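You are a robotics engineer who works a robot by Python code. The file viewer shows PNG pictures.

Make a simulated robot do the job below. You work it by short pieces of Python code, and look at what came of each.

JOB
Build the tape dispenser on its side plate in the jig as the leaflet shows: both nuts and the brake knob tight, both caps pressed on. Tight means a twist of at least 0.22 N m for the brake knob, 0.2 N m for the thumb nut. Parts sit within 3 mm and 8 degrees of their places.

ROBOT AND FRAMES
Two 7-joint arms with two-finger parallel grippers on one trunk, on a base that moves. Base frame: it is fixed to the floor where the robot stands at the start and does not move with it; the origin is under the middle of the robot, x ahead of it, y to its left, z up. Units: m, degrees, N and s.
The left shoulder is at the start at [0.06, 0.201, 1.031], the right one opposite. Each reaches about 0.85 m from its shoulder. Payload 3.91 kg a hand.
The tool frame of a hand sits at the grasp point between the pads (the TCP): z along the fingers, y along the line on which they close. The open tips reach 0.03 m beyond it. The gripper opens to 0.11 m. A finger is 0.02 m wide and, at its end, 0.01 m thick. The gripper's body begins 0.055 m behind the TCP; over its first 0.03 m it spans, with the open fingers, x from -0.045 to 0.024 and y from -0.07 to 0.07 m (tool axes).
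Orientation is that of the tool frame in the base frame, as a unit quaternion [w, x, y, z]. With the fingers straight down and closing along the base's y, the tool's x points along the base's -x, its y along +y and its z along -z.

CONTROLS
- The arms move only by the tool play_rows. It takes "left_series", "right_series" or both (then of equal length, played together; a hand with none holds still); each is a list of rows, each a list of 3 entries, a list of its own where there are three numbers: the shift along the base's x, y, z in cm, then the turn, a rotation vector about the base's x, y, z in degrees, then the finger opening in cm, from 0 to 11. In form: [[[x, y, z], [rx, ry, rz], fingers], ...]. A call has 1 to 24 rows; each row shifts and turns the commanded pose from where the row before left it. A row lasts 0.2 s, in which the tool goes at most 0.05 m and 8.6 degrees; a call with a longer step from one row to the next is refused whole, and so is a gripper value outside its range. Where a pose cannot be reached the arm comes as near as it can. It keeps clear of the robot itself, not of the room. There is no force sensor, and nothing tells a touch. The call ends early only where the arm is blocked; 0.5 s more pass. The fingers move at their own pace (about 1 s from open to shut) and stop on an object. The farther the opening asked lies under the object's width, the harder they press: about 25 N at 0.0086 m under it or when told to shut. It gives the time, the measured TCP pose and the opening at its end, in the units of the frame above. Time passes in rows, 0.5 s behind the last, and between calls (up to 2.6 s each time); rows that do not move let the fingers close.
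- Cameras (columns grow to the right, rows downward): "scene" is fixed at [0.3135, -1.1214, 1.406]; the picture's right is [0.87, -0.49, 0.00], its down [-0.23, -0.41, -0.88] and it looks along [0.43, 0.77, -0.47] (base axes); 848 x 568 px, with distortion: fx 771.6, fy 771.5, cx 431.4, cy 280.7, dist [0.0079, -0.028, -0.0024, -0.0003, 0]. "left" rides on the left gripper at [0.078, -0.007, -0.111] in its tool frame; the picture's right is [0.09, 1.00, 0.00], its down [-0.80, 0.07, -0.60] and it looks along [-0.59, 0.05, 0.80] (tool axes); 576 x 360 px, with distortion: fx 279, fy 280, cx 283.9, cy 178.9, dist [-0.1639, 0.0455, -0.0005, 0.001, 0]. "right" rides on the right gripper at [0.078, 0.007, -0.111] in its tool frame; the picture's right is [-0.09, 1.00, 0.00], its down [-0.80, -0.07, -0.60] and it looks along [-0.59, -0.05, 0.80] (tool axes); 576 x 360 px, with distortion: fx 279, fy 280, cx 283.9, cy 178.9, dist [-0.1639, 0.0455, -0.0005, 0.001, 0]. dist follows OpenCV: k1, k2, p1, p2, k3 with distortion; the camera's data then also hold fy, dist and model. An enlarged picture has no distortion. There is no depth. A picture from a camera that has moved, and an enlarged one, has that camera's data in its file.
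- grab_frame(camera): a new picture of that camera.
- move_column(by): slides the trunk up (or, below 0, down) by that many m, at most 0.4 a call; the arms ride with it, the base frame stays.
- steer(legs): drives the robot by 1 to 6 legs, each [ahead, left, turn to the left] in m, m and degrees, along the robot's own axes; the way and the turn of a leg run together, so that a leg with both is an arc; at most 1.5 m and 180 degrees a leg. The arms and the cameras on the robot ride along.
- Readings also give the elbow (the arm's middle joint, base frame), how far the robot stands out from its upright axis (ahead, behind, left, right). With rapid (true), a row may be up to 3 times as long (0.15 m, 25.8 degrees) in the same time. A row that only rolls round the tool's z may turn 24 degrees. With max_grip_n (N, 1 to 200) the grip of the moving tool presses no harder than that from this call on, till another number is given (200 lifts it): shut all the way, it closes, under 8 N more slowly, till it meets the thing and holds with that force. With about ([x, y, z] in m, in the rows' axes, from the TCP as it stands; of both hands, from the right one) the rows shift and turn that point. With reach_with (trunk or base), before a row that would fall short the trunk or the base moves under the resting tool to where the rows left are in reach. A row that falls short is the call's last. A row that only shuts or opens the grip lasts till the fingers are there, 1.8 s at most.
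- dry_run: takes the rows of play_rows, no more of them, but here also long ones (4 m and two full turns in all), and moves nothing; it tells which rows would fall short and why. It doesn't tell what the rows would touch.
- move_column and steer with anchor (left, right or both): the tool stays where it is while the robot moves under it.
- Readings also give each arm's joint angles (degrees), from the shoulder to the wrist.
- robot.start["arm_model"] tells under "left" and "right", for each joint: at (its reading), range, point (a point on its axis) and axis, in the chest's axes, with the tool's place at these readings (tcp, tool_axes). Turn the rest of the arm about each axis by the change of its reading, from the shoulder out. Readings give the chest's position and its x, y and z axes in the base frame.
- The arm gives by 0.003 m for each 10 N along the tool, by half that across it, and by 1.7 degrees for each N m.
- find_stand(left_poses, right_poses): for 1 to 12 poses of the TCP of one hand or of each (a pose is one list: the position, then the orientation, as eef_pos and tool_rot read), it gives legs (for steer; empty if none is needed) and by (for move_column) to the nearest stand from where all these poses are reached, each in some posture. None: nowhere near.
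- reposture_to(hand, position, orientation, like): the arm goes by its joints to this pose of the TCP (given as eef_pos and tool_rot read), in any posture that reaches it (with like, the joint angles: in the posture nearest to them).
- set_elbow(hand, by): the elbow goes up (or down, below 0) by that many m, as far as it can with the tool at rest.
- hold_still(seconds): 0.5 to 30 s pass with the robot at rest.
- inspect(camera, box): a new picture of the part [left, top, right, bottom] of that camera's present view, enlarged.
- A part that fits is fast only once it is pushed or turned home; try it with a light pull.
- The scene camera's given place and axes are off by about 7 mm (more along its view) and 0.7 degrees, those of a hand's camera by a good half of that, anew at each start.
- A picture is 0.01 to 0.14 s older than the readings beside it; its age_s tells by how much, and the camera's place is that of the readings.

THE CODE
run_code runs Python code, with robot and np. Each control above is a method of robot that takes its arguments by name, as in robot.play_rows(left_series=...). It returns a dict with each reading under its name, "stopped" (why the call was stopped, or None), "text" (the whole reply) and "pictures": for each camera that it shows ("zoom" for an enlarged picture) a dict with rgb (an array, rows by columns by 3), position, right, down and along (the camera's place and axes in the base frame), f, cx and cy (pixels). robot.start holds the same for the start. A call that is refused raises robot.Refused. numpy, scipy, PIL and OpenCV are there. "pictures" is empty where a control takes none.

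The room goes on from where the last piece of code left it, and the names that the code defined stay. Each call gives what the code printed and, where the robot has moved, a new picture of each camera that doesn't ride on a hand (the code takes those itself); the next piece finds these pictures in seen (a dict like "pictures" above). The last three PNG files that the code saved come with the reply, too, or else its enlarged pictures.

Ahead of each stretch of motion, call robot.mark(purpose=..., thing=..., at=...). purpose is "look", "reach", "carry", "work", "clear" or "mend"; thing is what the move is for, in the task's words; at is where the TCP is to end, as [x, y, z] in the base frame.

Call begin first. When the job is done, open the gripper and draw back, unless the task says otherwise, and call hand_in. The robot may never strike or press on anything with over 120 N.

Request:
begin()

```text
The code runs in /workdir/runs/start0.
time_s: 0.0
left_eef_pos: [0.4393, 0.0749, 1.0565]
left_tool_rot: [-0.001, 0.0, 1.0, 0.0]
left_opening: 0.11
left_joint angles: [-26.6, 25.1, 1.3, 89.9, -18.8, 75.4, 34.3]
left_elbow: [0.1883, 0.2481, 1.3416]
right_eef_pos: [0.2921, -0.5113, 1.1504]
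right_tool_rot: [0.0, 0.0, 1.0, 0.001]
right_opening: 0.1101
right_joint angles: [36.4, -2.1, -1.2, 78.5, -15.8, 91.0, -39.7]
right_elbow: [0.0493, -0.309, 1.3503]
trunk travel left (down, up): [-0.475, 0.115]
robot x, y, heading: [0.0013, 0.0022, 0.1]
stands out: [0.491, 0.287, 0.315, 0.58]
chest position: [0.0014, -0.0003, 1.0317]
chest axes: [[1.0, 0.0, -0.0013], [0.0, 1.0, 0.0008], [0.0013, -0.0008, 1.0]]
at 0 s; pictures: scene
```

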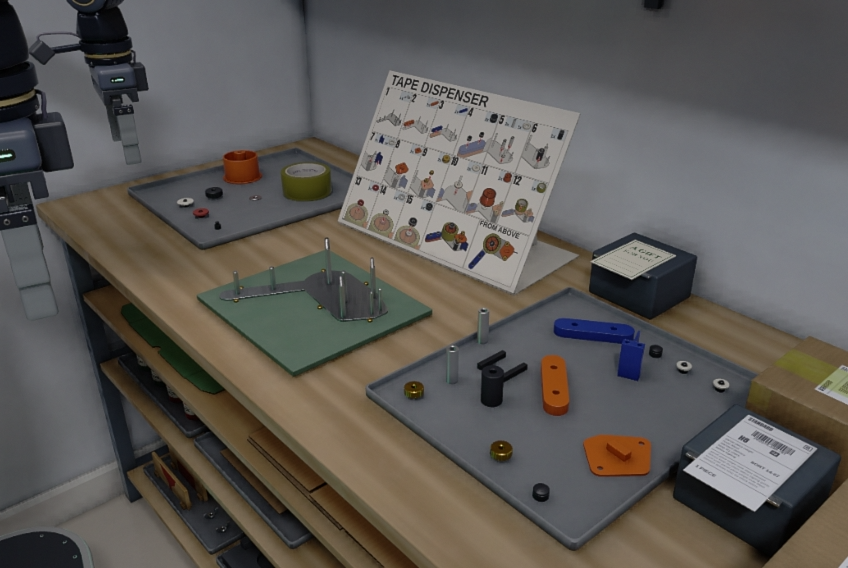

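```python
from PIL import Image
print(robot.start.keys())
def save(p,name):
    Image.fromarray(p['rgb']).save(name)
for i,b in enumerate([[335,65,585,295],[370,85,480,165],[460,95,570,175]]):
    r=robot.inspect(camera='scene',box=b)
    p=r['pictures']['zoom']; print(p['rgb'].shape,{k:v for k,v in p.items() if k!='rgb'})
    save(p,f'z{i}.png')
print(r['text'])
print(robot.start['arm_model'])
```

```text
dict_keys(['stopped', 'text', 'time_s', 'left_eef_pos', 'left_tool_rot', 'left_opening', 'left_joint angles', 'left_elbow', 'right_eef_pos', 'right_tool_rot', 'right_opening', 'right_joint angles', 'right_elbow', 'trunk travel left (down, up)', 'robot x, y, heading', 'stands out', 'chest position', 'chest axes', 'pictures', 'arm_model'])
(572, 848, 3) {'position': array([ 0.3135, -1.1214,  1.406 ]), 'right': array([ 0.8744, -0.4852,  0.    ]), 'down': array([-0.228 , -0.4109, -0.8827]), 'along': array([ 0.4283,  0.7719, -0.4699]), 'f': 1921.8, 'cx': 352.7, 'cy': 535.9, 'age_s': 0.127}
(572, 848, 3) {'position': array([ 0.3135, -1.1214,  1.406 ]), 'right': array([ 0.8744, -0.4852,  0.    ]), 'down': array([-0.228 , -0.4109, -0.8827]), 'along': array([ 0.4283,  0.7719, -0.4699]), 'f': 5532.2, 'cx': 469.8, 'cy': 1399.9, 'age_s': 0.127}
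(572, 848, 3) {'position': array([ 0.3135, -1.1214,  1.406 ]), 'right': array([ 0.8744, -0.4852,  0.    ]), 'down': array([-0.228 , -0.4109, -0.8827]), 'along': array([ 0.4283,  0.7719, -0.4699]), 'f': 5526.5, 'cx': -174.3, 'cy': 1327.3, 'age_s': 0.127}
7.16 times; it has an f, cx and cy of its own
{'left': {'at': [-26.63, 25.1, 1.29, 89.92, -18.83, 75.43, 34.29], 'range': [[-129.0, 129.0], [-84.0, 118.0], [-147.0, 147.0], [2.0, 152.0], [-164.0, 164.0], [-115.0, 115.0], [-172.0, 172.0]], 'point': [[0.0589, 0.1469, -0.151], [0.0587, 0.2022, 0.0001], [0.097, 0.2157, 0.093], [0.1864, 0.2471, 0.3098], [0.2663, 0.1926, 0.2849], [0.436, 0.0768, 0.2319], [0.4362, 0.0768, 0.1619]], 'axis': [[-0.0012, 0.3437, 0.9391], [0.4487, 0.8395, -0.3066], [-0.378, -0.1326, -0.9163], [0.4668, 0.8274, -0.3124], [-0.8, 0.5456, 0.2496], [0.5635, 0.8261, 0.0002], [-0.0017, 0.0009, 1.0]], 'slides': [False, False, False, False, False, False, False], 'tcp': [0.4364, 0.0767, 0.0269], 'tool_axes': [[-1.0, 0.0001, -0.0017], [0.0001, 1.0, -0.0009], [0.0017, -0.0009, -1.0]]}, 'right': {'at': [36.41, -2.11, -1.22, 78.47, -15.8, 91.01, -39.67], 'range': [[-129.0, 129.0], [-84.0, 118.0], [-147.0, 147.0], [2.0, 152.0], [-164.0, 164.0], [-115.0, 115.0], [-172.0, 172.0]], 'point': [[0.0589, -0.1455, -0.1508], [0.0587, -0.2006, 0.0005], [0.0555, -0.2332, 0.0964], [0.0483, -0.3092, 0.3204], [0.1251, -0.3729, 0.3223], [0.2884, -0.5083, 0.3264], [0.2885, -0.5084, 0.2564]], 'axis': [[0.0012, 0.3421, -0.9397], [0.5932, 0.7563, 0.2761], [-0.0308, -0.3214, 0.9465], [0.6101, 0.744, 0.2725], [0.7696, -0.6383, 0.0194], [0.6384, 0.7697, 0.0003], [0.0016, -0.0009, -1.0]], 'slides': [False, False, False, False, False, False, False], 'tcp': [0.2887, -0.5085, 0.1214], 'tool_axes': [[-1.0, 0.0001, -0.0016], [0.0001, 1.0, -0.0009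], [0.0016, -0.0009, -1.0]]}}
at 0 s; pictures: z0.png, z1.png, z2.png
```

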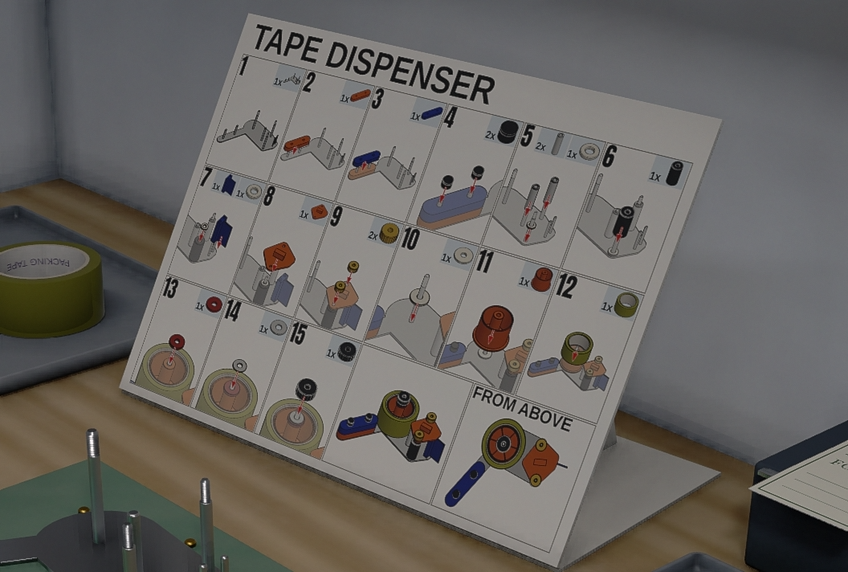

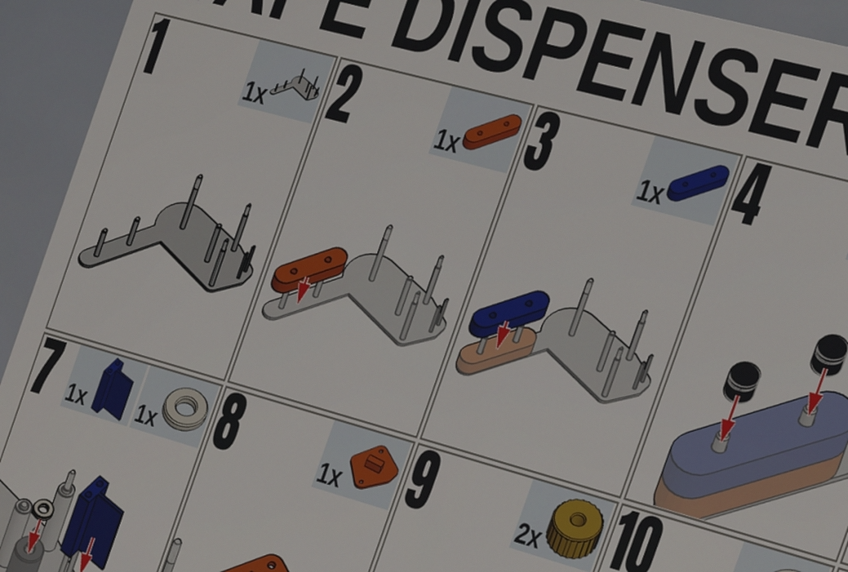

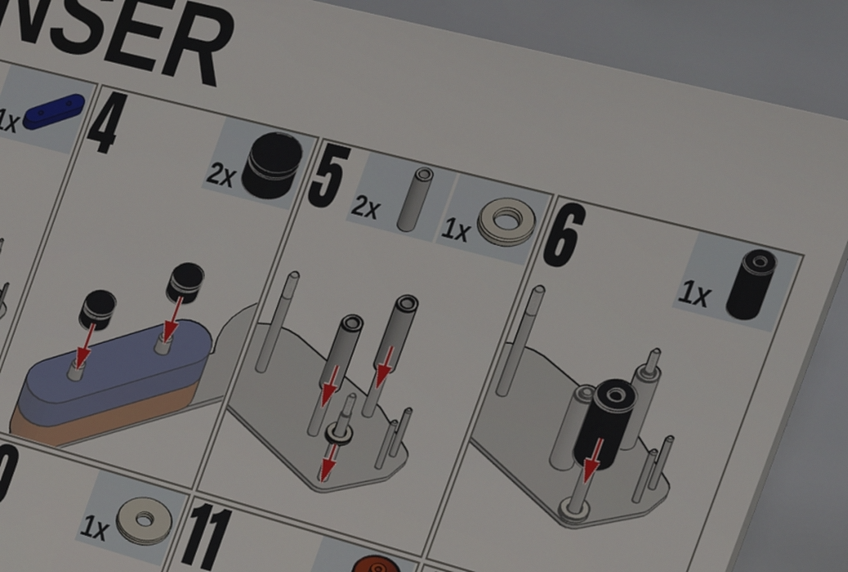

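```python
def zoom(cam,b,name,gain=1.0):
    r=robot.inspect(camera=cam,box=b)
    p=r['pictures']['zoom']
    im=np.clip(p['rgb'].astype(float)*gain,0,255).astype(np.uint8)
    Image.fromarray(im).save(name)
    return p
for i,b in enumerate([[355,125,455,200],[435,145,555,226],[338,175,438,255]]):
    zoom('scene',b,f'z{i}.png',1.6)
```

```text
at 0 s; pictures: z0.png, z1.png, z2.png
```

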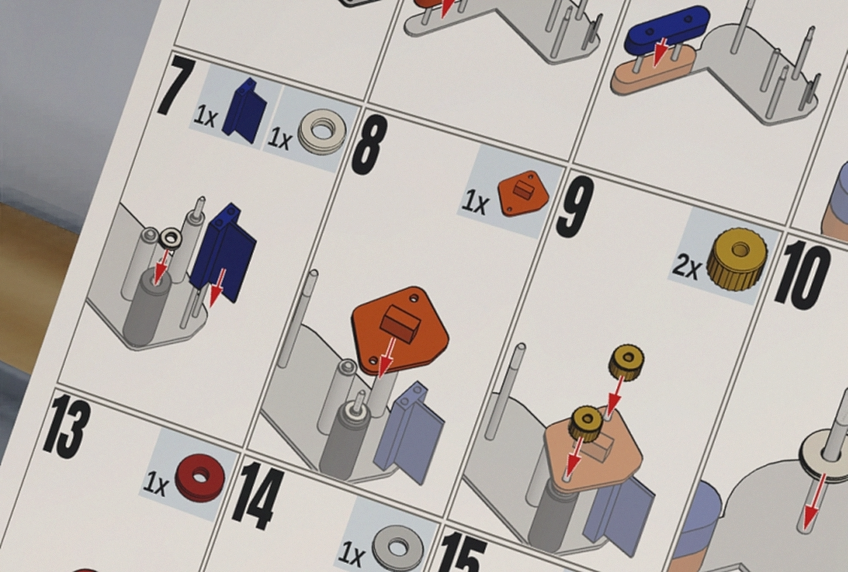

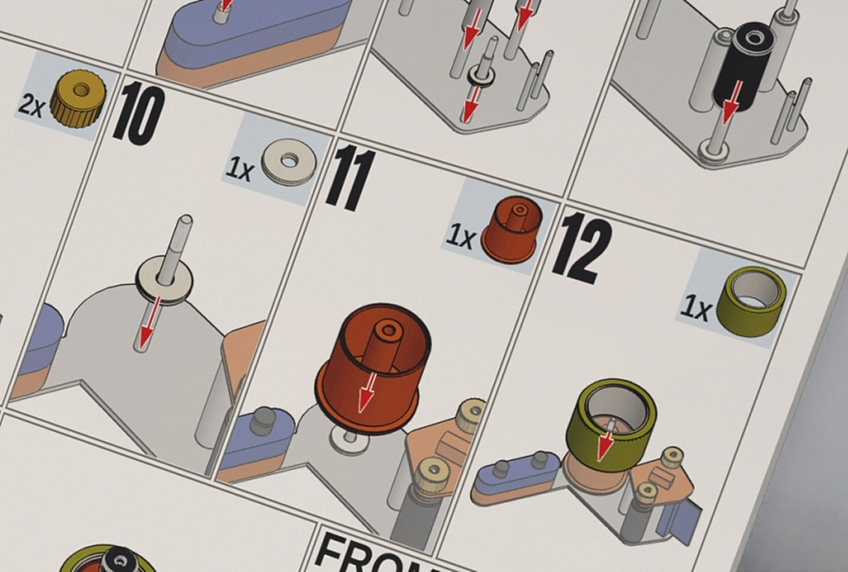

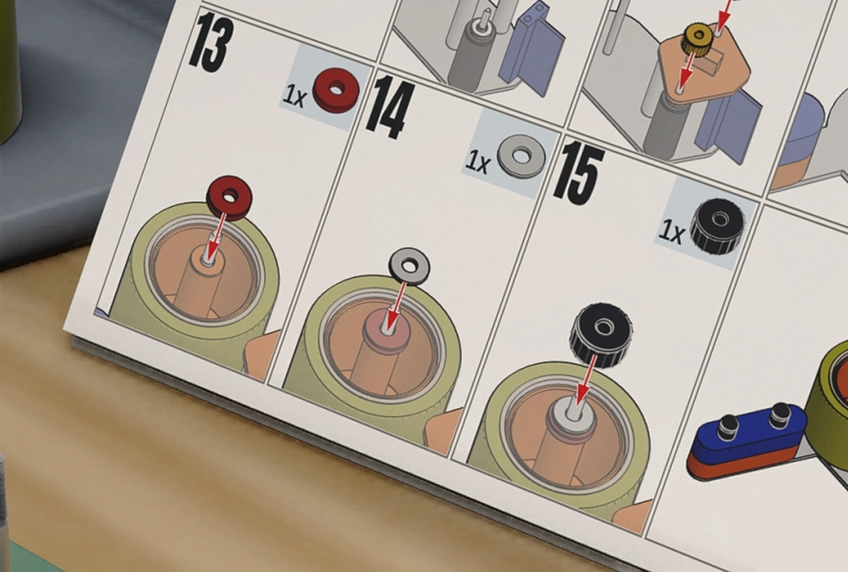

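```python
for i,b in enumerate([[410,205,480,265],[460,215,535,285],[195,225,435,375]]):
    zoom('scene',b,f'z{i}.png',1.6)
```

```text
at 0 s; pictures: z0.png, z1.png, z2.png
```

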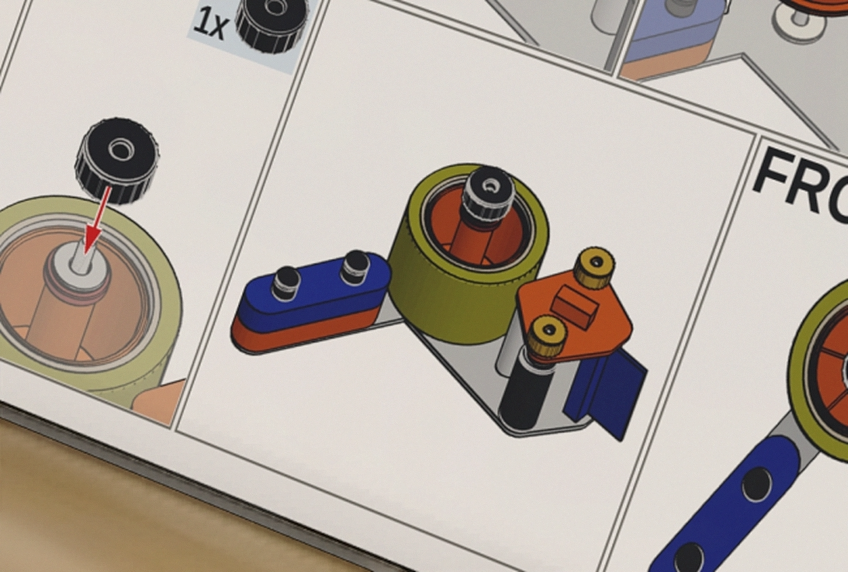

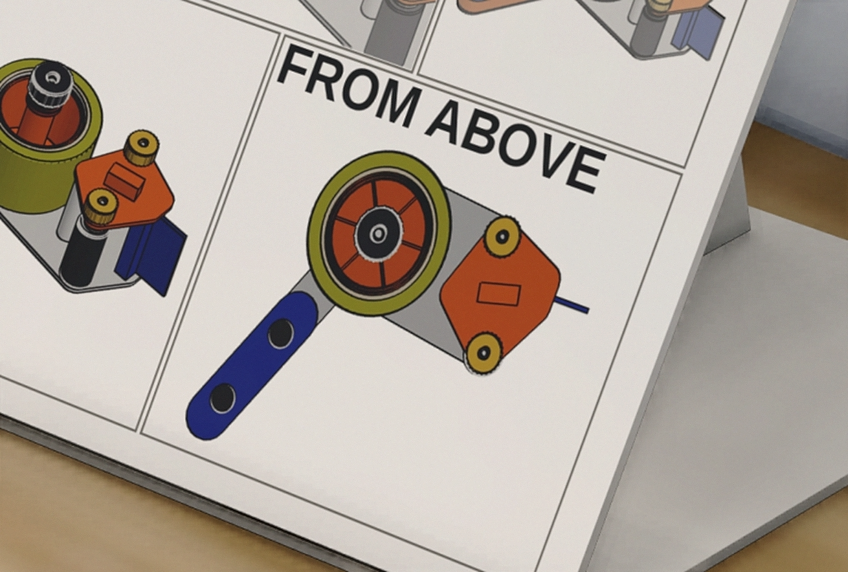

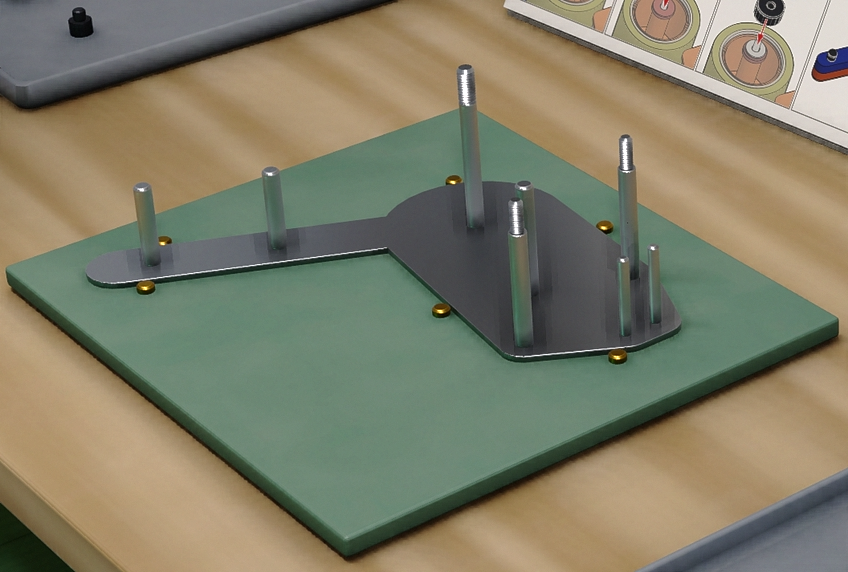

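```python
for i,b in enumerate([[160,135,345,250],[390,295,590,430],[540,300,740,430]]):
    zoom('scene',b,f'z{i}.png',1.6)
```

```text
at 0 s; pictures: z0.png, z1.png, z2.png
```

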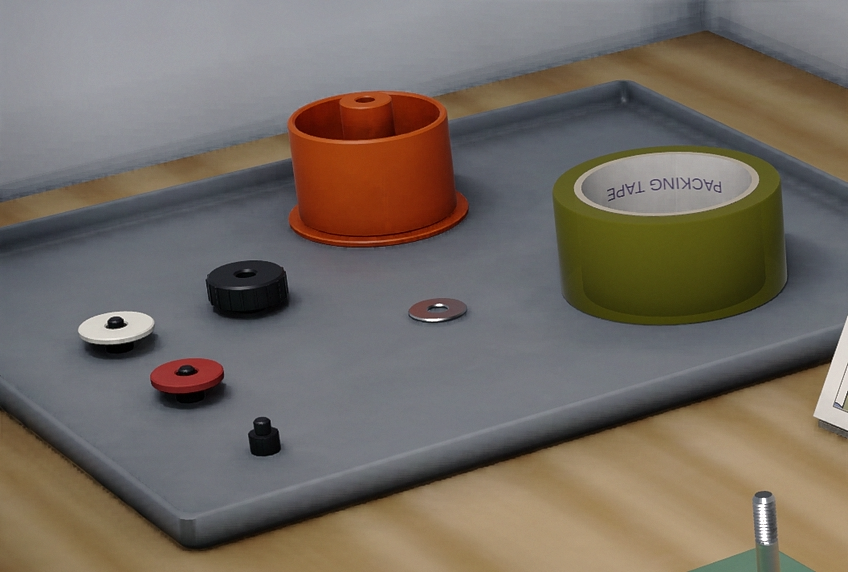

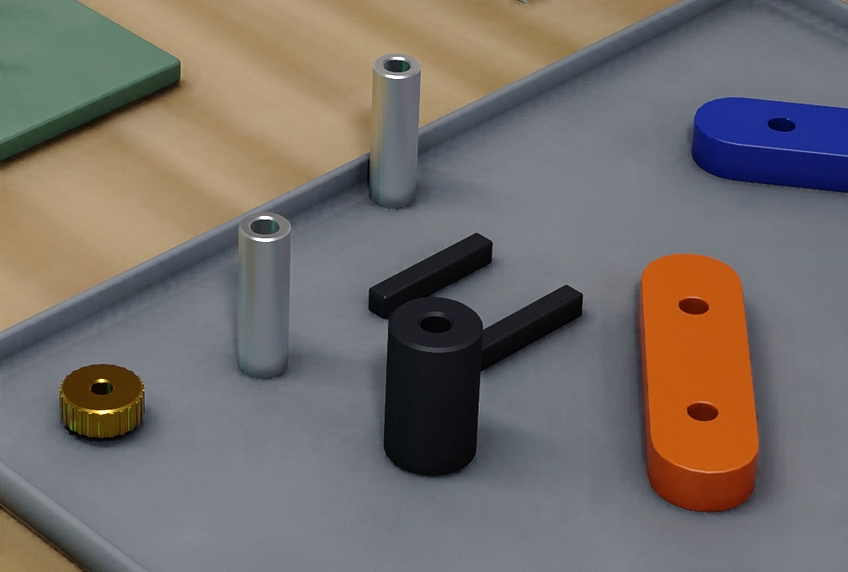

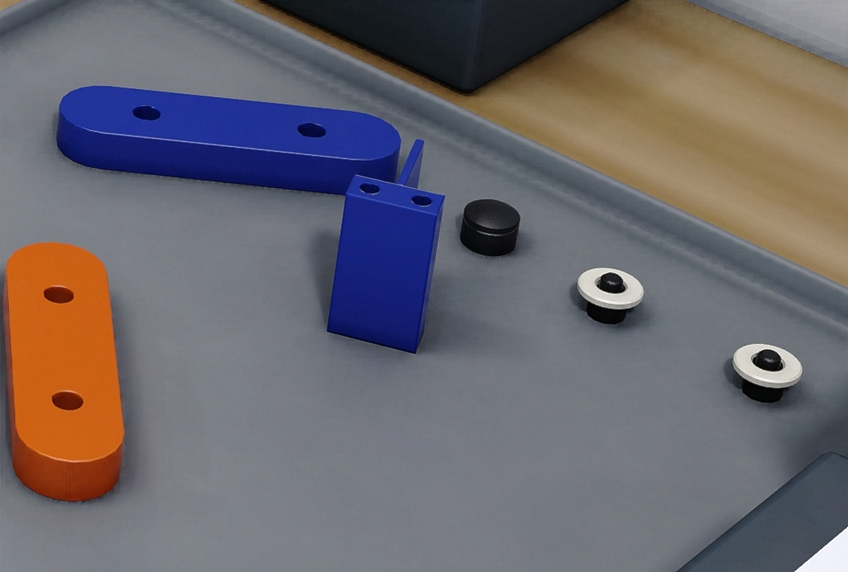

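```python
zoom('scene',[480,410,680,530],'z0.png',1.6)
for c in ['left','right']:
    r=robot.grab_frame(camera=c); p=r['pictures'][c]; save(p,f'{c}.png'); print({k:v for k,v in p.items() if k!='rgb'})
print({k:v for k,v in robot.start['pictures']['scene'].items() if k!='rgb'})
```

```text
{'position': array([0.3609, 0.0675, 1.1681]), 'right': array([-8.720e-02,  9.962e-01,  9.000e-04]), 'down': array([0.8025, 0.0697, 0.5925]), 'along': array([ 0.5902,  0.0524, -0.8056]), 'f': 279.0, 'cx': 283.9, 'cy': 178.9, 'fy': 280.0, 'dist': array([-0.1639,  0.0455, -0.0005,  0.001 ,  0.    ]), 'model': 'radial', 'age_s': 0.103}
{'position': array([ 0.2136, -0.5023,  1.2626]), 'right': array([8.710e-02, 9.962e-01, 1.000e-04]), 'down': array([ 0.8021, -0.0702,  0.5931]), 'along': array([ 0.5908, -0.0516, -0.8051]), 'f': 279.0, 'cx': 283.9, 'cy': 178.9, 'fy': 280.0, 'dist': array([-0.1639,  0.0455, -0.0005,  0.001 ,  0.    ]), 'model': 'radial', 'age_s': 0.12}
{'position': array([ 0.3135, -1.1214,  1.406 ]), 'right': array([ 0.8744, -0.4852,  0.    ]), 'down': array([-0.228 , -0.4109, -0.8827]), 'along': array([ 0.4283,  0.7719, -0.4699]), 'f': 771.6, 'cx': 431.4, 'cy': 280.7, 'fy': 771.5, 'dist': array([ 0.0079, -0.028 , -0.0024, -0.0003,  0.    ]), 'model': 'radial', 'age_s': 0.127}
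at 0 s; pictures: z0.png, left.png, right.png
```

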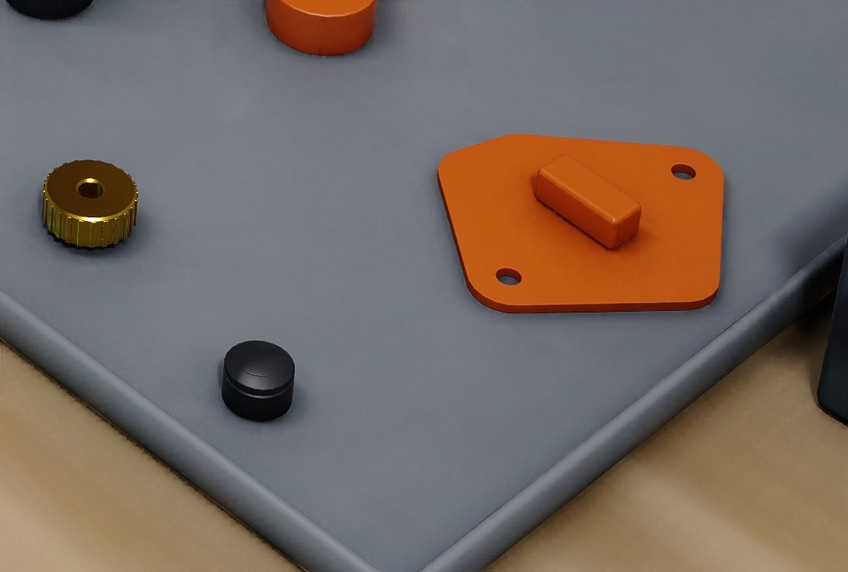

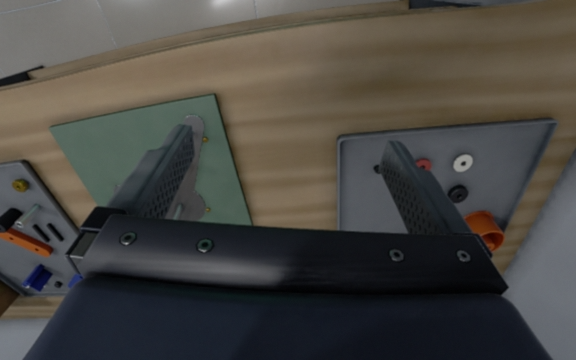

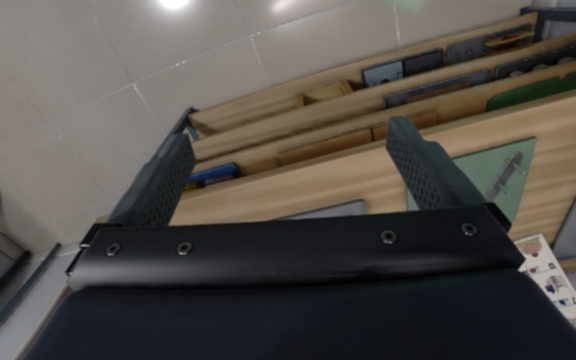

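```python
import cv2, os, pickle
from scipy.spatial.transform import Rotation as Rot
from scipy.optimize import least_squares
np.set_printoptions(precision=4,suppress=True,linewidth=160)
def Rq(q): return Rot.from_quat([q[1],q[2],q[3],q[0]]).as_matrix()
def camR(p): 
    M=np.array([p['right'],p['down'],p['along']]).T
    u,s,vt=np.linalg.svd(M); return u@vt
def norm_pt(p,uv):
    K=np.array([[p['f'],0,p['cx']],[0,p.get('fy',p['f']),p['cy']],[0,0,1]])
    d=np.array(p['dist'],float) if 'dist' in p else np.zeros(5)
    x=cv2.undistortPointsIter(np.array(uv,float).reshape(-1,1,2),K,d,None,None,(3,100,1e-9)).reshape(-1,2)
    return x[0]
def ray(p,uv):
    x=norm_pt(p,uv); d=camR(p)@np.array([x[0],x[1],1]); return np.array(p['position']),d/np.linalg.norm(d)
def onz(p,uv,z):
    o,d=ray(p,uv); return o+d*(z-o[2])/d[2]
def proj(p,X):
    X=np.atleast_2d(X); c=(X-p['position'])@camR(p); x=c[:,0]/c[:,2]; y=c[:,1]/c[:,2]
    if 'dist' in p:
        k1,k2,p1,p2,k3=p['dist']; r2=x*x+y*y; s=1+k1*r2+k2*r2*r2+k3*r2**3
        x,y=x*s+2*p1*x*y+p2*(r2+2*x*x), y*s+p1*(r2+2*y*y)+2*p2*x*y
    return np.stack([x*p['f']+p['cx'],y*p.get('fy',p['f'])+p['cy']],1)
def tri(obs):
    A=np.zeros((3,3));b=np.zeros(3)
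    for p,uv in obs:
        o,d=ray(p,uv);M=np.eye(3)-np.outer(d,d);A+=M;b+=M@o
    X=np.linalg.solve(A,b)
    return X,[np.linalg.norm(np.cross(X-ray(p,uv)[0],ray(p,uv)[1])) for p,uv in obs]
S0=robot.start['pictures']['scene']
L0=robot.grab_frame(camera='left')['pictures']['left']; R0=robot.grab_frame(camera='right')['pictures']['right']
r=robot.grab_frame(camera='left'); print(r.keys()); print(r['text'])
La=zoom('left',[330,110,560,255],'z0.png',1.5)
Lb=zoom('left',[40,85,260,230],'z1.png',1.5)
Ra=zoom('right',[400,120,576,290],'z2.png',1.5)
print(La['rgb'].shape)
```

```text
dict_keys(['stopped', 'text', 'taken', 'pictures'])
taken
(358, 576, 3)
at 0 s; pictures: z0.png, z1.png, z2.png
```

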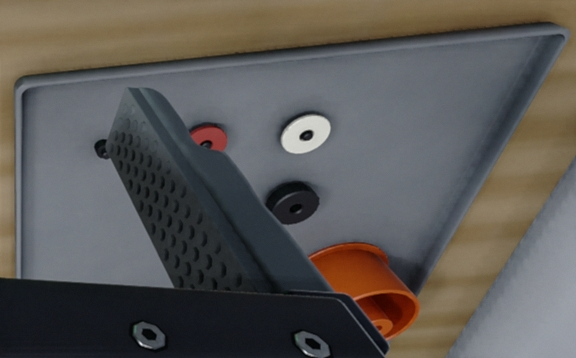

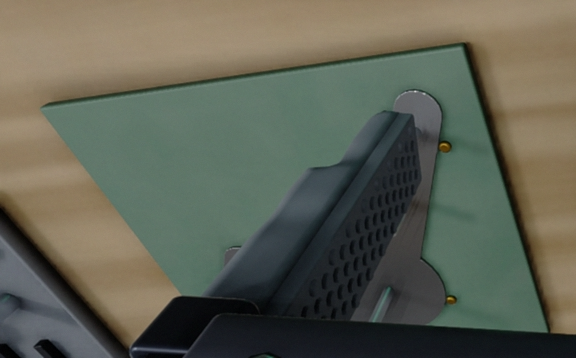

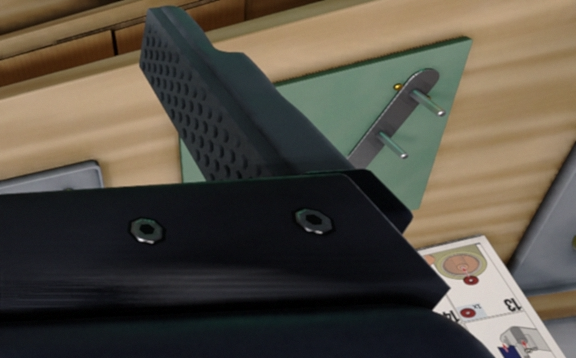

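```python
Sj=zoom('scene',[195,225,435,375],'t.png',1.6)
Sl=zoom('scene',[160,135,345,250],'t.png',1.6)
Sr1=zoom('scene',[390,295,590,430],'t.png',1.6)
Sr2=zoom('scene',[540,300,740,430],'t.png',1.6)
Sr3=zoom('scene',[480,410,680,530],'t.png',1.6)
os.remove('t.png')
print('jig corner L',tri([(Sj,(6,268)),(Lb,(465,44)),(Ra,(471,38))]))
print('jig corner R',tri([(Sj,(347,541)),(Lb,(42,108))]))
print('pin1 top',tri([(Sj,(142,186)),(Ra,(441,113))]))
print('pin2 top',tri([(Sj,(271,171)),(Ra,(404,156))]))
print('white',tri([(Sl,(116,321)),(La,(308,135))]))
print('knob',tri([(Sl,(246,273)),(La,(297,208))]))
print('hub',tri([(Sl,(366,100)),(La,(379,327))]))
print('brass',tri([(Sj,(453,180)),(Lb,(451,299))]))
print('brass',tri([(Sj,(164,241)),(Lb,(445,147))]))
```

```text
jig corner L (array([ 0.4949, -0.0105,  0.8107]), [np.float64(0.011574423280578911), np.float64(0.0038996875306274866), np.float64(0.008585920000861618)])
jig corner R (array([ 0.5619, -0.2856,  0.8106]), [np.float64(0.004711162731382686), np.float64(0.004711162731382547)])
pin1 top (array([ 0.5662, -0.0161,  0.8353]), [np.float64(0.006627998470602211), np.float64(0.006627998470602428)])
pin2 top (array([ 0.6227, -0.0296,  0.8356]), [np.float64(0.005868761046969962), np.float64(0.0058687610469699515)])
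white (array([0.5749, 0.383 , 0.814 ]), [np.float64(0.009265911414665819), np.float64(0.009265911414665953)])
knob (array([0.6408, 0.4087, 0.8148]), [np.float64(0.00852102617636571), np.float64(0.008521026176365949)])
hub (array([0.7326, 0.5087, 0.8513]), [np.float64(0.00770383012179969), np.float64(0.00770383012179938)])
brass (array([ 0.7057, -0.036 ,  0.8138]), [np.float64(0.006110572659329815), np.float64(0.006110572659329899)])
brass (array([ 0.5675, -0.0292,  0.8151]), [np.float64(0.006564200585570208), np.float64(0.00656420058557023)])
at 0 s; pictures: 025_zoom.png, 026_zoom.png, 027_zoom.png
```

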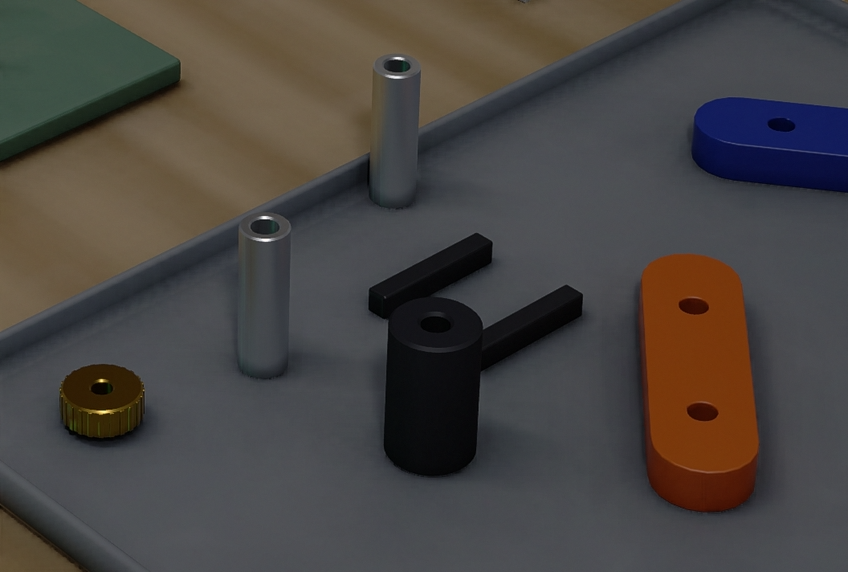

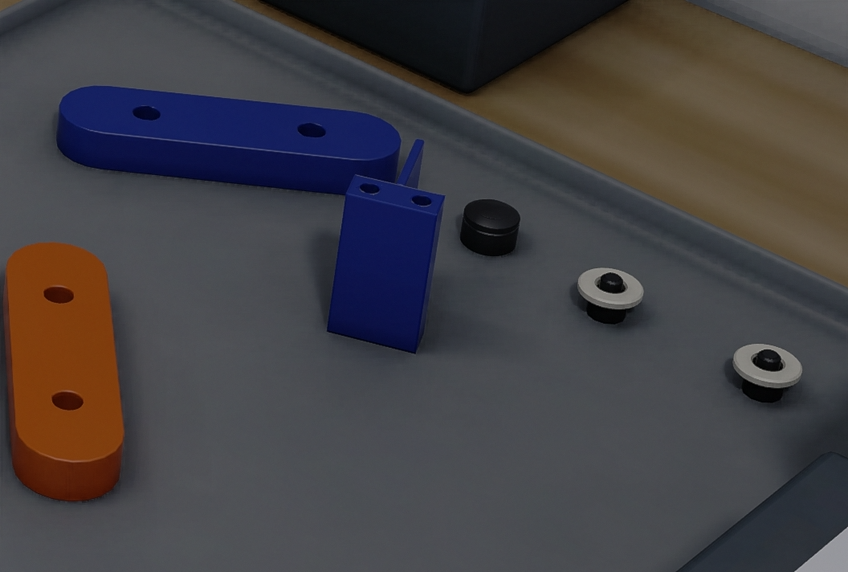

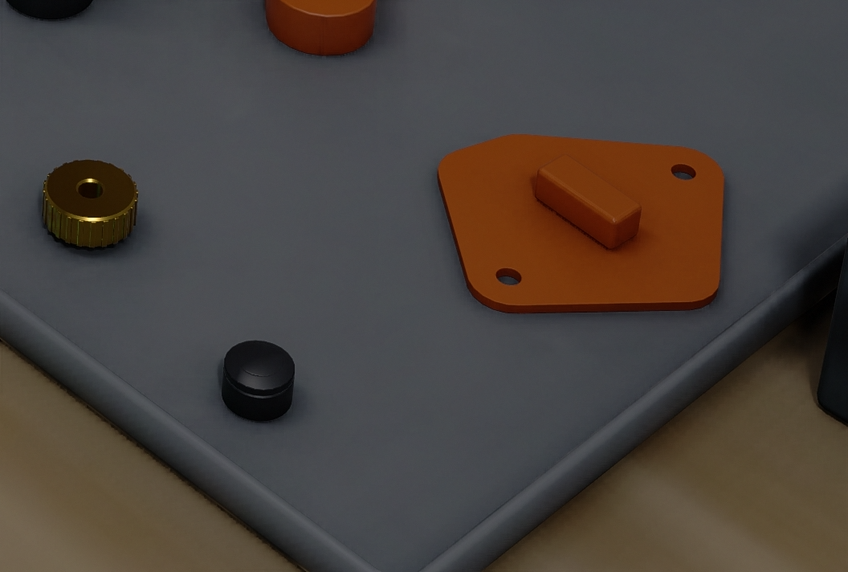

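```python
CAL={'scene':np.zeros(6),'left':np.zeros(6),'right':np.zeros(6)}
def tag(p,cam,grp=None):
    p['cam']=cam; p['grp']=grp; return p
for p in [S0,Sj,Sl,Sr1,Sr2,Sr3]: tag(p,'scene')
for p in [L0,La,Lb]: tag(p,'left','L0')
for p in [R0,Ra]: tag(p,'right','R0')
def corr(p,cal=None):
    c=(cal or CAL)[p['cam']]
    R=camR(p); q=dict(p); q['position']=np.array(p['position'])+R@c[:3]
    R2=R@Rot.from_rotvec(c[3:]).as_matrix(); q['right'],q['down'],q['along']=R2.T
    return q
OBS=[]
def ob(name,*lst):
    for p,uv in lst: OBS.append((name,p,np.array(uv,float)))
ob('jigL',(Sj,(6,268)),(Lb,(465,44)),(Ra,(471,38)))
ob('jigR',(Sj,(347,541)),(Lb,(42,108)))
ob('pin1',(Sj,(142,186)),(Ra,(441,113)))
ob('pin2',(Sj,(271,171)),(Ra,(404,156)))
ob('white',(Sl,(116,321)),(La,(308,135)))
ob('knob',(Sl,(246,273)),(La,(297,208)))
ob('hub',(Sl,(366,100)),(La,(379,327)))
ob('br1',(Sj,(453,180)),(Lb,(451,299)))
ob('br2',(Sj,(164,241)),(Lb,(445,147)))
ob('br3',(Sj,(146,286)),(Ra,(397,87)))
ob('red',(Sl,(186,370)),(La,(207,145)))
ob('trayLc',(Sl,(188,516)),(La,(20,80)))
def BA(OBS,sig=1.5,verbose=True):
    names=sorted({o[0] for o in OBS}); 
    X0=[tri([(corr(p),uv) for n,p,uv in OBS if n==m])[0] for m in names]
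    cams=['scene','left','right']
    pri=np.r_[[.005,.005,.008]+[np.radians(.5)]*3,([.003]*3+[np.radians(.3)]*3)*2]
    def f(x):
        cal={c:x[6*i:6*i+6] for i,c in enumerate(cams)}; P=x[18:].reshape(-1,3)
        r=[(proj(corr(p,cal),P[names.index(n)])[0]-uv)/sig for n,p,uv in OBS]
        return np.r_[np.concatenate(r),x[:18]/pri]
    s=least_squares(f,np.r_[np.concatenate([CAL[c] for c in cams]),np.ravel(X0)],x_scale=0.001)
    for i,c in enumerate(cams): CAL[c]=s.x[6*i:6*i+6]
    P=dict(zip(names,s.x[18:].reshape(-1,3)))
    if verbose:
        print(CAL); print(np.round(s.fun[:-18].reshape(-1,2)*sig,1).tolist())
        for n in names: print(n,P[n])
    return P
P=BA(OBS)
def oz(p,uv,z): return onz(corr(p),uv,z)
zt=0.803
for n,p,uv,z in [('jig far L',Sj,(474,109),.81),('jig far R',Sj,(838,320),.81),
 ('axle base',Sj,(475,227),.813),('mid',Sj,(530,293),.813),('near stud',Sj,(524,344),.813),('far stud',Sj,(630,275),.813),('b1',Sj,(626,334),.813),('b2',Sj,(656,322),.813),('p1',Sj,(150,262),.813),('p2',Sj,(277,247),.813),
 ('orange h1',Sr1,(693,305),zt+.015),('orange h2',Sr1,(702,411),zt+.015),('blue h1',Sr2,(146,113),zt+.015),('blue h2',Sr2,(311,130),zt+.015),
 ('sp1',Sr1,(262,366),zt),('sp2',Sr1,(393,197),zt),('roller',Sr1,(430,448),zt),('nut1',Sr1,(102,417),zt),('nut2',Sr3,(90,220),zt),('cap1',Sr3,(258,398),zt),('cap2',Sr2,(489,239),zt),('w1',Sr2,(606,312),zt),('w2',Sr2,(762,391),zt),('blade',Sr2,(375,335),zt),('cover',Sr3,(590,220),zt),
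 ('tape',Sl,(675,280),zt),('hub',Sl,(378,208),zt),('steel',Sl,(437,310),zt),('peg',Sl,(264,448),zt),
 ('leaflet L',S0,(338,222),.8),('leaflet R',S0,(515,291),.8),('table edge1',S0,(38,204),.8),('table edge2',S0,(395,565),.8)]:
    print(n,oz(p,uv,z))
```

```text
{'scene': array([-0.001 ,  0.0001, -0.0014, -0.0023, -0.0118, -0.0056]), 'left': array([ 0.0003, -0.0008, -0.0002,  0.0007, -0.0011,  0.0031]), 'right': array([-0.0001,  0.0012,  0.0005, -0.0016, -0.0009,  0.0022])}
[[0.0, 0.1], [0.1, -0.4], [0.1, 0.7], [0.4, -0.3], [0.0, -0.9], [-0.0, 0.1], [0.1, 0.1], [0.0, -0.1], [-0.1, -0.3], [0.4, -0.4], [-0.0, -0.9], [0.3, -0.4], [-0.0, -0.8], [-0.1, 0.3], [0.1, 0.5], [-0.2, 0.2], [0.0, 0.5], [0.4, -0.4], [0.0, -0.8], [0.1, -0.1], [-0.1, -0.3], [0.6, -0.6], [-0.0, -1.4], [-1.8, 1.5], [-0.1, 4.1]]
br1 [ 0.6925 -0.0347  0.8172]
br2 [ 0.5566 -0.028   0.8169]
br3 [ 0.538  -0.0641  0.8165]
hub [0.7045 0.4781 0.8664]
jigL [ 0.489  -0.0116  0.8126]
jigR [ 0.5532 -0.2826  0.8106]
knob [0.6207 0.3913 0.8258]
pin1 [ 0.5462 -0.045   0.855 ]
pin2 [ 0.6008 -0.0568  0.8545]
red [0.5724 0.3031 0.8218]
trayLc [0.538  0.1618 0.8195]
white [0.5583 0.3699 0.8226]
jig far L [0.7348 0.0464 0.81  ]
jig far R [ 0.796  -0.2242  0.81  ]
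axle base [ 0.6872 -0.0755  0.813 ]
mid [ 0.6858 -0.144   0.813 ]
near stud [ 0.6667 -0.1832  0.813 ]
far stud [ 0.7311 -0.1501  0.813 ]
b1 [ 0.7083 -0.1962  0.813 ]
b2 [ 0.7238 -0.193   0.813 ]
p1 [ 0.5469 -0.0373  0.813 ]
p2 [ 0.6013 -0.0508  0.813 ]
orange h1 [ 0.8604 -0.4469  0.818 ]
orange h2 [ 0.8294 -0.4937  0.818 ]
blue h1 [ 0.9523 -0.3724  0.818 ]
blue h2 [ 0.9951 -0.4081  0.818 ]
sp1 [ 0.7347 -0.3926  0.803 ]
sp2 [ 0.8227 -0.3284  0.803 ]
roller [ 0.7587 -0.4537  0.803 ]
nut1 [ 0.6781 -0.3925  0.803 ]
nut2 [ 0.7137 -0.5466  0.803 ]
cap1 [ 0.7146 -0.6245  0.803 ]
cap2 [ 1.0194 -0.4717  0.803 ]
w1 [ 1.0229 -0.5215  0.803 ]
w2 [ 1.0346 -0.5759  0.803 ]
blade [ 0.9492 -0.4961  0.803 ]
cover [ 0.8348 -0.6119  0.803 ]
tape [0.8044 0.3475 0.803 ]
hub [0.7107 0.5052 0.803 ]
steel [0.697  0.3638 0.803 ]
peg [0.5889 0.2501 0.803 ]
leaflet L [0.8032 0.1743 0.8   ]
leaflet R [ 0.9511 -0.2199  0.8   ]
table edge1 [0.2978 0.5476 0.8   ]
table edge2 [ 0.5349 -0.6311  0.8   ]
at 0 s; pictures: none, as the robot has not moved
```

```python
Sb=tag(zoom('scene',[0,360,310,568],'z0.png',1.6),'scene')
Sg=tag(zoom('scene',[0,0,300,330],'z1.png',1.6),'scene')
Rb=tag(zoom('right',[150,0,576,240],'z2.png',1.6),'right')
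dn=[0,0,1,0]
pts=[(1.0346,-0.5759,.84),(1.0194,-0.4717,.84),(0.7146,-0.6245,.84),(0.546,-0.045,.87),(0.974,-0.39,.84)]
r=robot.find_stand(right_poses=[list(p)+dn for p in pts]); print(r['text'])
r=robot.find_stand(left_poses=[list(p)+dn for p in [(0.687,-0.08,.93),(0.71,0.49,.87),(0.80,0.35,.87)]]); print(r['text'])
```

```text
legs: [[0.225, -0.45, 0.0], [0.0, 0.0, 60.0]]
by: 0.1
legs: [[0.075, 0.15, 0.0], [0.0, 0.0, -60.0]]
by: 0.0
at 0 s; pictures: scene, z0.png, z1.png, z2.png
```

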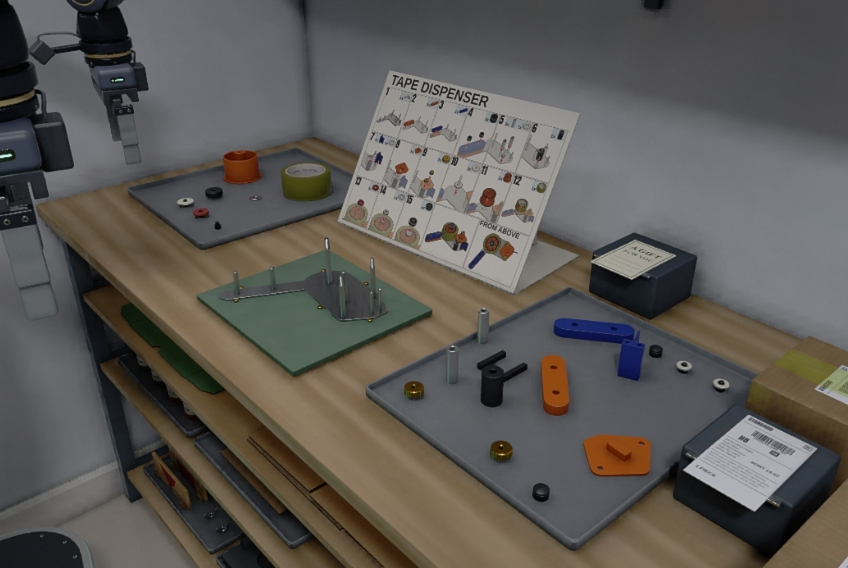

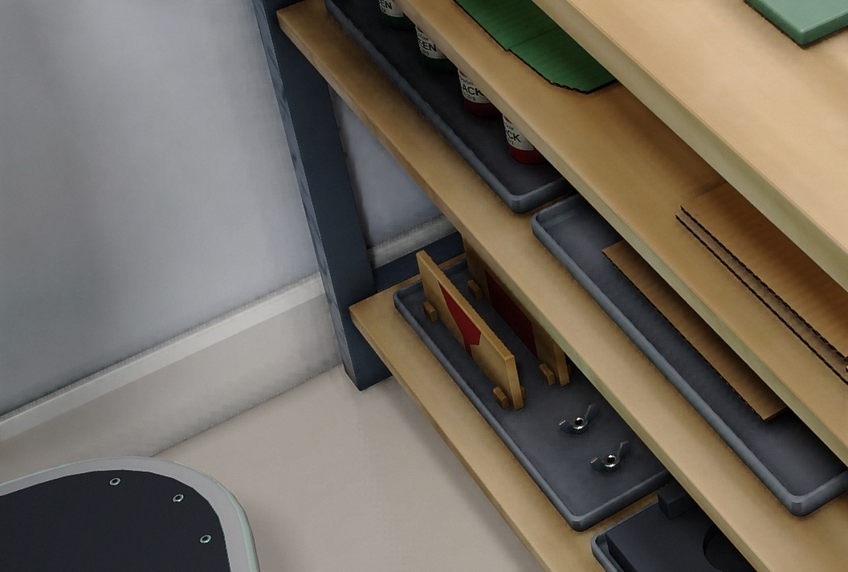

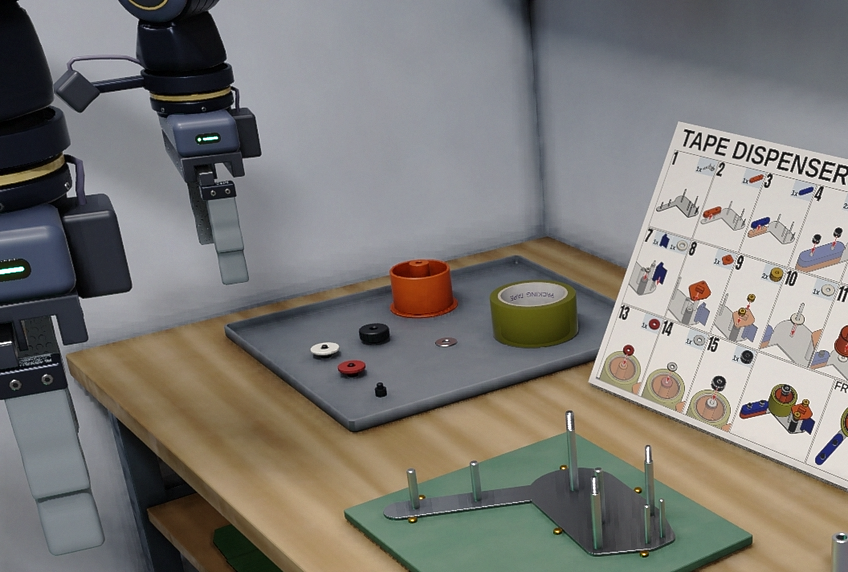

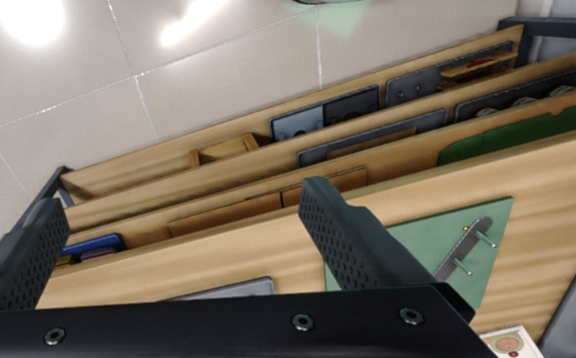

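```python
for z in [0.1,0.15,0.2,0.25,0.3]:
    print(z,[oz(Sb,uv,z)[:2].round(3).tolist() for uv in [(0,484),(60,464),(130,456),(200,470),(240,505),(253,540),(259,570)]])
print('leg foot',oz(Sb,(360,391),0), tri([(corr(Sb),(360,391)),(corr(Rb),(499,24))]))
print('low shelf corner',tri([(corr(Sb),(351,307)),(corr(Rb),(524,25))]))
print('edge', [oz(Rb,uv,.8).round(3).tolist() for uv in [(70,272),(300,212),(570,137)]])
print('edge', [oz(S0,uv,.8).round(3).tolist() for uv in [(38,204),(200,363),(395,555)]])
print('edge', [oz(L0,uv,.8).round(3).tolist() for uv in [(50,78),(250,27),(400,11)]])
print('right leg foot',oz(Rb,(66,167),0), 'low shelf', [oz(Rb,uv,.15).round(3).tolist() for uv in [(62,176),(300,98),(524,25)]])
print('wall',[oz(Sb,uv,0).round(3).tolist() for uv in [(150,455),(340,368)]])
print('table corner',oz(S0,(313,138),.8), oz(S0,(720,305),.8))
```

```text
0.1 [[0.054, 0.421], [0.098, 0.421], [0.149, 0.404], [0.199, 0.36], [0.223, 0.305], [0.227, 0.262], [0.227, 0.228]]
0.15 [[0.064, 0.362], [0.106, 0.362], [0.156, 0.345], [0.203, 0.303], [0.226, 0.25], [0.231, 0.209], [0.231, 0.177]]
0.2 [[0.074, 0.303], [0.114, 0.303], [0.162, 0.287], [0.207, 0.246], [0.23, 0.196], [0.234, 0.156], [0.234, 0.125]]
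0.25 [[0.083, 0.244], [0.123, 0.244], [0.168, 0.228], [0.212, 0.19], [0.233, 0.141], [0.237, 0.103], [0.237, 0.073]]
0.3 [[0.093, 0.185], [0.131, 0.185], [0.174, 0.17], [0.216, 0.133], [0.236, 0.086], [0.24, 0.05], [0.24, 0.022]]
leg foot [0.3305 0.5063 0.    ] (array([ 0.3362,  0.5105, -0.0007]), [np.float64(0.006075725376040277), np.float64(0.006075725376040109)])
low shelf corner (array([0.3408, 0.5111, 0.0938]), [np.float64(0.0008348160803782014), np.float64(0.0008348160803782993)])
edge [[0.582, -0.73, 0.8], [0.493, -0.327, 0.8], [0.406, 0.032, 0.8]]
edge [[0.298, 0.548, 0.8], [0.451, -0.185, 0.8], [0.54, -0.62, 0.8]]
edge [[0.479, -0.259, 0.8], [0.406, 0.031, 0.8], [0.368, 0.209, 0.8]]
right leg foot [ 0.6803 -0.9852  0.    ] low shelf [[0.657, -0.952, 0.15], [0.47, -0.134, 0.15], [0.336, 0.463, 0.15]]
wall [[0.153, 0.513, 0.0], [0.319, 0.546, 0.0]]
table corner [0.9474 0.6944 0.8   ] [ 1.2088 -0.4114  0.8   ]
at 0 s; pictures: none, as the robot has not moved
```

```python
TA=np.radians(13.2); U=np.array([np.cos(TA),np.sin(TA)]); V=np.array([-np.sin(TA),np.cos(TA)])
def uv2xy(u,v): return u*U+v*V
def xy2uv(p): return np.array([p[:2]@U,p[:2]@V])
R0m=np.diag([-1.,1,-1])
def ori(psi,a=0,b=0): return Rot.from_euler('ZYX',[psi,a,b],degrees=True).as_matrix()@R0m
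def eul(R): return Rot.from_matrix(R@R0m).as_euler('ZYX',degrees=True)
AM=robot.start['arm_model']
def fk(hand,q):
    m=AM[hand]; R=np.eye(3); t=np.zeros(3); pts=[]
    for i in range(7):
        a=np.array(m['axis'][i]); a/=np.linalg.norm(a); p=np.array(m['point'][i])
        pts.append(R@p+t)
        Ri=Rot.from_rotvec(a*np.radians(q[i]-m['at'][i])).as_matrix()
        t=t+R@(p-Ri@p); R=R@Ri
    return R@np.array(m['tcp'])+t, R@np.array(m['tool_axes']).T, np.array(pts)
def ik(hand,pos,R,stand,q0=None):
    x,y,h,z=stand; Rz=Rot.from_euler('z',h,degrees=True).as_matrix(); o=np.array([x,y,z])
    pl=Rz.T@(np.array(pos)-o); Rl=Rz.T@R
    m=AM[hand]; q0=np.array(m['at'] if q0 is None else q0); rg=np.array(m['range'])
    def f(q):
        p,Rr,_=fk(hand,q); return np.r_[(p-pl)*1000,Rot.from_matrix(Rr@Rl.T).as_rotvec()*300,(q-q0)*0.003]
    s=least_squares(f,np.clip(q0,rg[:,0]+1,rg[:,1]-1),bounds=(rg[:,0],rg[:,1]))
    return s.x,np.linalg.norm(s.fun[:6]),fk(hand,s.x)[2]@Rz.T+o
T=[('orange',(0.845,-0.47,.84),56),('handle',(0.573,-0.05,.85),-13),('blue',(0.974,-0.39,.84),-40),('cap1',(0.7146,-0.6245,.84),0),('cap2',(1.0194,-0.4717,.84),-30),('w2',(1.0346,-0.5759,.84),0),('w2 up',(1.0346,-0.5759,.92),0),('nut1',(.678,-.3925,.84),20),('stud',(.667,-.19,.93),45),('axle',(.687,-.08,.95),45)]
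for u,v,h in [(0.115,-0.50,47),(0.125,-0.52,60),(0.125,-0.50,35)]:
    st=(*uv2xy(u,v),h+13.2,1.0317); print('stand',np.round(st,3))
    for n,p,psi in T:
        q,e,pts=ik('right',p,ori(psi),st); print('  ',n,q.round(0),round(e,2),'elbow',pts[3].round(2))
o,d=ray(corr(S0),(655,8)); 
for uu in [1.1,1.0,.9]: print('bracket',o+d*(uu-o[:2]@U)/(d[:2]@U))
for n,uv,z in [('box1',(750,376),.87),('box1',(750,376),.9),('box1 foot',(748,408),.8),('box2 foot',(675,500),.8),('box2 top',(683,452),.86),('box2 top',(740,406),.86),('gift foot',(650,319),.8),('gift top',(649,283),.86)]: print(n,oz(S0,uv,z))
```

```text
stand [ 0.226 -0.461 60.2    1.032]
   orange [ 49.  25.  -5. 100. -15.  40. -39.] 0.0 elbow [ 0.65 -0.53  1.28]
   handle [-29.  55. -26.  84.   2.  48.  84.] 0.0 elbow [ 0.5  -0.27  1.26]
   blue [ 35.  46. -21.  62.   2.  59.  51.] 0.0 elbow [ 0.71 -0.44  1.21]
   cap1 [ 62.  11. -22. 124.   3.  26. -25.] 0.0 elbow [ 0.59 -0.57  1.32]
   cap2 [ 48.  49. -15.  49.   1.  66.  33.] 0.0 elbow [ 0.74 -0.49  1.17]
   w2 [62. 51. -7. 41. -2. 70. -5.] 0.0 elbow [ 0.74 -0.55  1.15]
   w2 up [61. 45. -7. 37. -3. 79. -5.] 0.0 elbow [ 0.73 -0.55  1.18]
   nut1 [ 13.  17. -22. 130. -25.  25.  29.] 0.0 elbow [ 0.59 -0.49  1.33]
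   stud [  1.  26.  -1. 102. -25.  54.  29.] 0.0 elbow [ 0.6  -0.43  1.32]
   axle [ -6.  41.  -3.  75. -20.  66.  27.] 0.0 elbow [ 0.6  -0.35  1.28]
stand [ 0.24  -0.478 73.2    1.032]
   orange [ 63.  20.  -9. 105.  -6.  36. -50.] 0.0 elbow [ 0.66 -0.49  1.3 ]
   handle [-24.  48. -33.  93.   5.  44.  83.] 0.0 elbow [ 0.5  -0.25  1.28]
   blue [ 48.  39. -25.  70.   8.  55.  45.] 0.0 elbow [ 0.72 -0.41  1.22]
   cap1 [ 80.  11. -25. 125.  20.  27. -47.] 0.0 elbow [ 0.62 -0.52  1.32]
   cap2 [ 62.  43. -18.  57.   8.  62.  27.] 0.0 elbow [ 0.75 -0.46  1.19]
   w2 [ 78.  46.  -9.  48.   5.  66. -11.] 0.0 elbow [ 0.75 -0.52  1.17]
   w2 up [ 77.  40. -10.  45.   4.  75. -11.] 0.0 elbow [ 0.74 -0.52  1.2 ]
   nut1 [ 29.  10. -22. 136. -25.  21.  25.] 0.0 elbow [ 0.6  -0.47  1.34]
   stud [ 13.  17.  -1. 109. -25.  52.  30.] 0.0 elbow [ 0.6  -0.43  1.33]
   axle [  5.  31.  -5.  85. -20.  63.  28.] 0.0 elbow [ 0.61 -0.35  1.3 ]
stand [ 0.236 -0.458 48.2    1.032]
   orange [ 34.  30.  -2.  98. -22.  43. -28.] 0.0 elbow [ 0.66 -0.57  1.27]
   handle [-36.  63. -20.  74.  -0.  54.  86.] 0.0 elbow [ 0.5  -0.29  1.24]
   blue [ 21.  52. -19.  57.  -2.  62.  57.] 0.0 elbow [ 0.71 -0.47  1.19]
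   cap1 [ 44.  12. -19. 125. -12.  26.  -4.] 0.0 elbow [ 0.58 -0.62  1.33]
   cap2 [ 34.  55. -14.  45.  -4.  68.  39.] 0.0 elbow [ 0.73 -0.52  1.16]
   w2 [46. 54. -7. 40. -8. 71.  0.] 0.0 elbow [ 0.74 -0.58  1.15]
   w2 up [45. 49. -7. 36. -8. 80.  0.] 0.0 elbow [ 0.73 -0.58  1.18]
   nut1 [ -3.  25. -21. 126. -23.  27.  33.] 0.0 elbow [ 0.59 -0.51  1.32]
   stud [-12.  36.   0.  94. -24.  57.  29.] 0.0 elbow [ 0.6  -0.44  1.3 ]
   axle [-17.  51.  -2.  64. -19.  71.  26.] 0.0 elbow [ 0.59 -0.36  1.26]
bracket [ 1.18   -0.2139  1.2198]
bracket [ 1.0975 -0.3002  1.2375]
bracket [ 1.0151 -0.3865  1.2553]
box1 [ 1.0071 -0.6337  0.87  ]
box1 [ 0.9682 -0.661   0.9   ]
box1 foot [ 1.0399 -0.6185  0.8   ]
box2 foot [ 0.8418 -0.6958  0.8   ]
box2 top [ 0.8475 -0.6891  0.86  ]
box2 top [ 0.9628 -0.6612  0.86  ]
gift foot [ 1.0827 -0.3915  0.8   ]
gift top [ 1.0772 -0.3837  0.86  ]
at 0 s; pictures: none, as the robot has not moved
```

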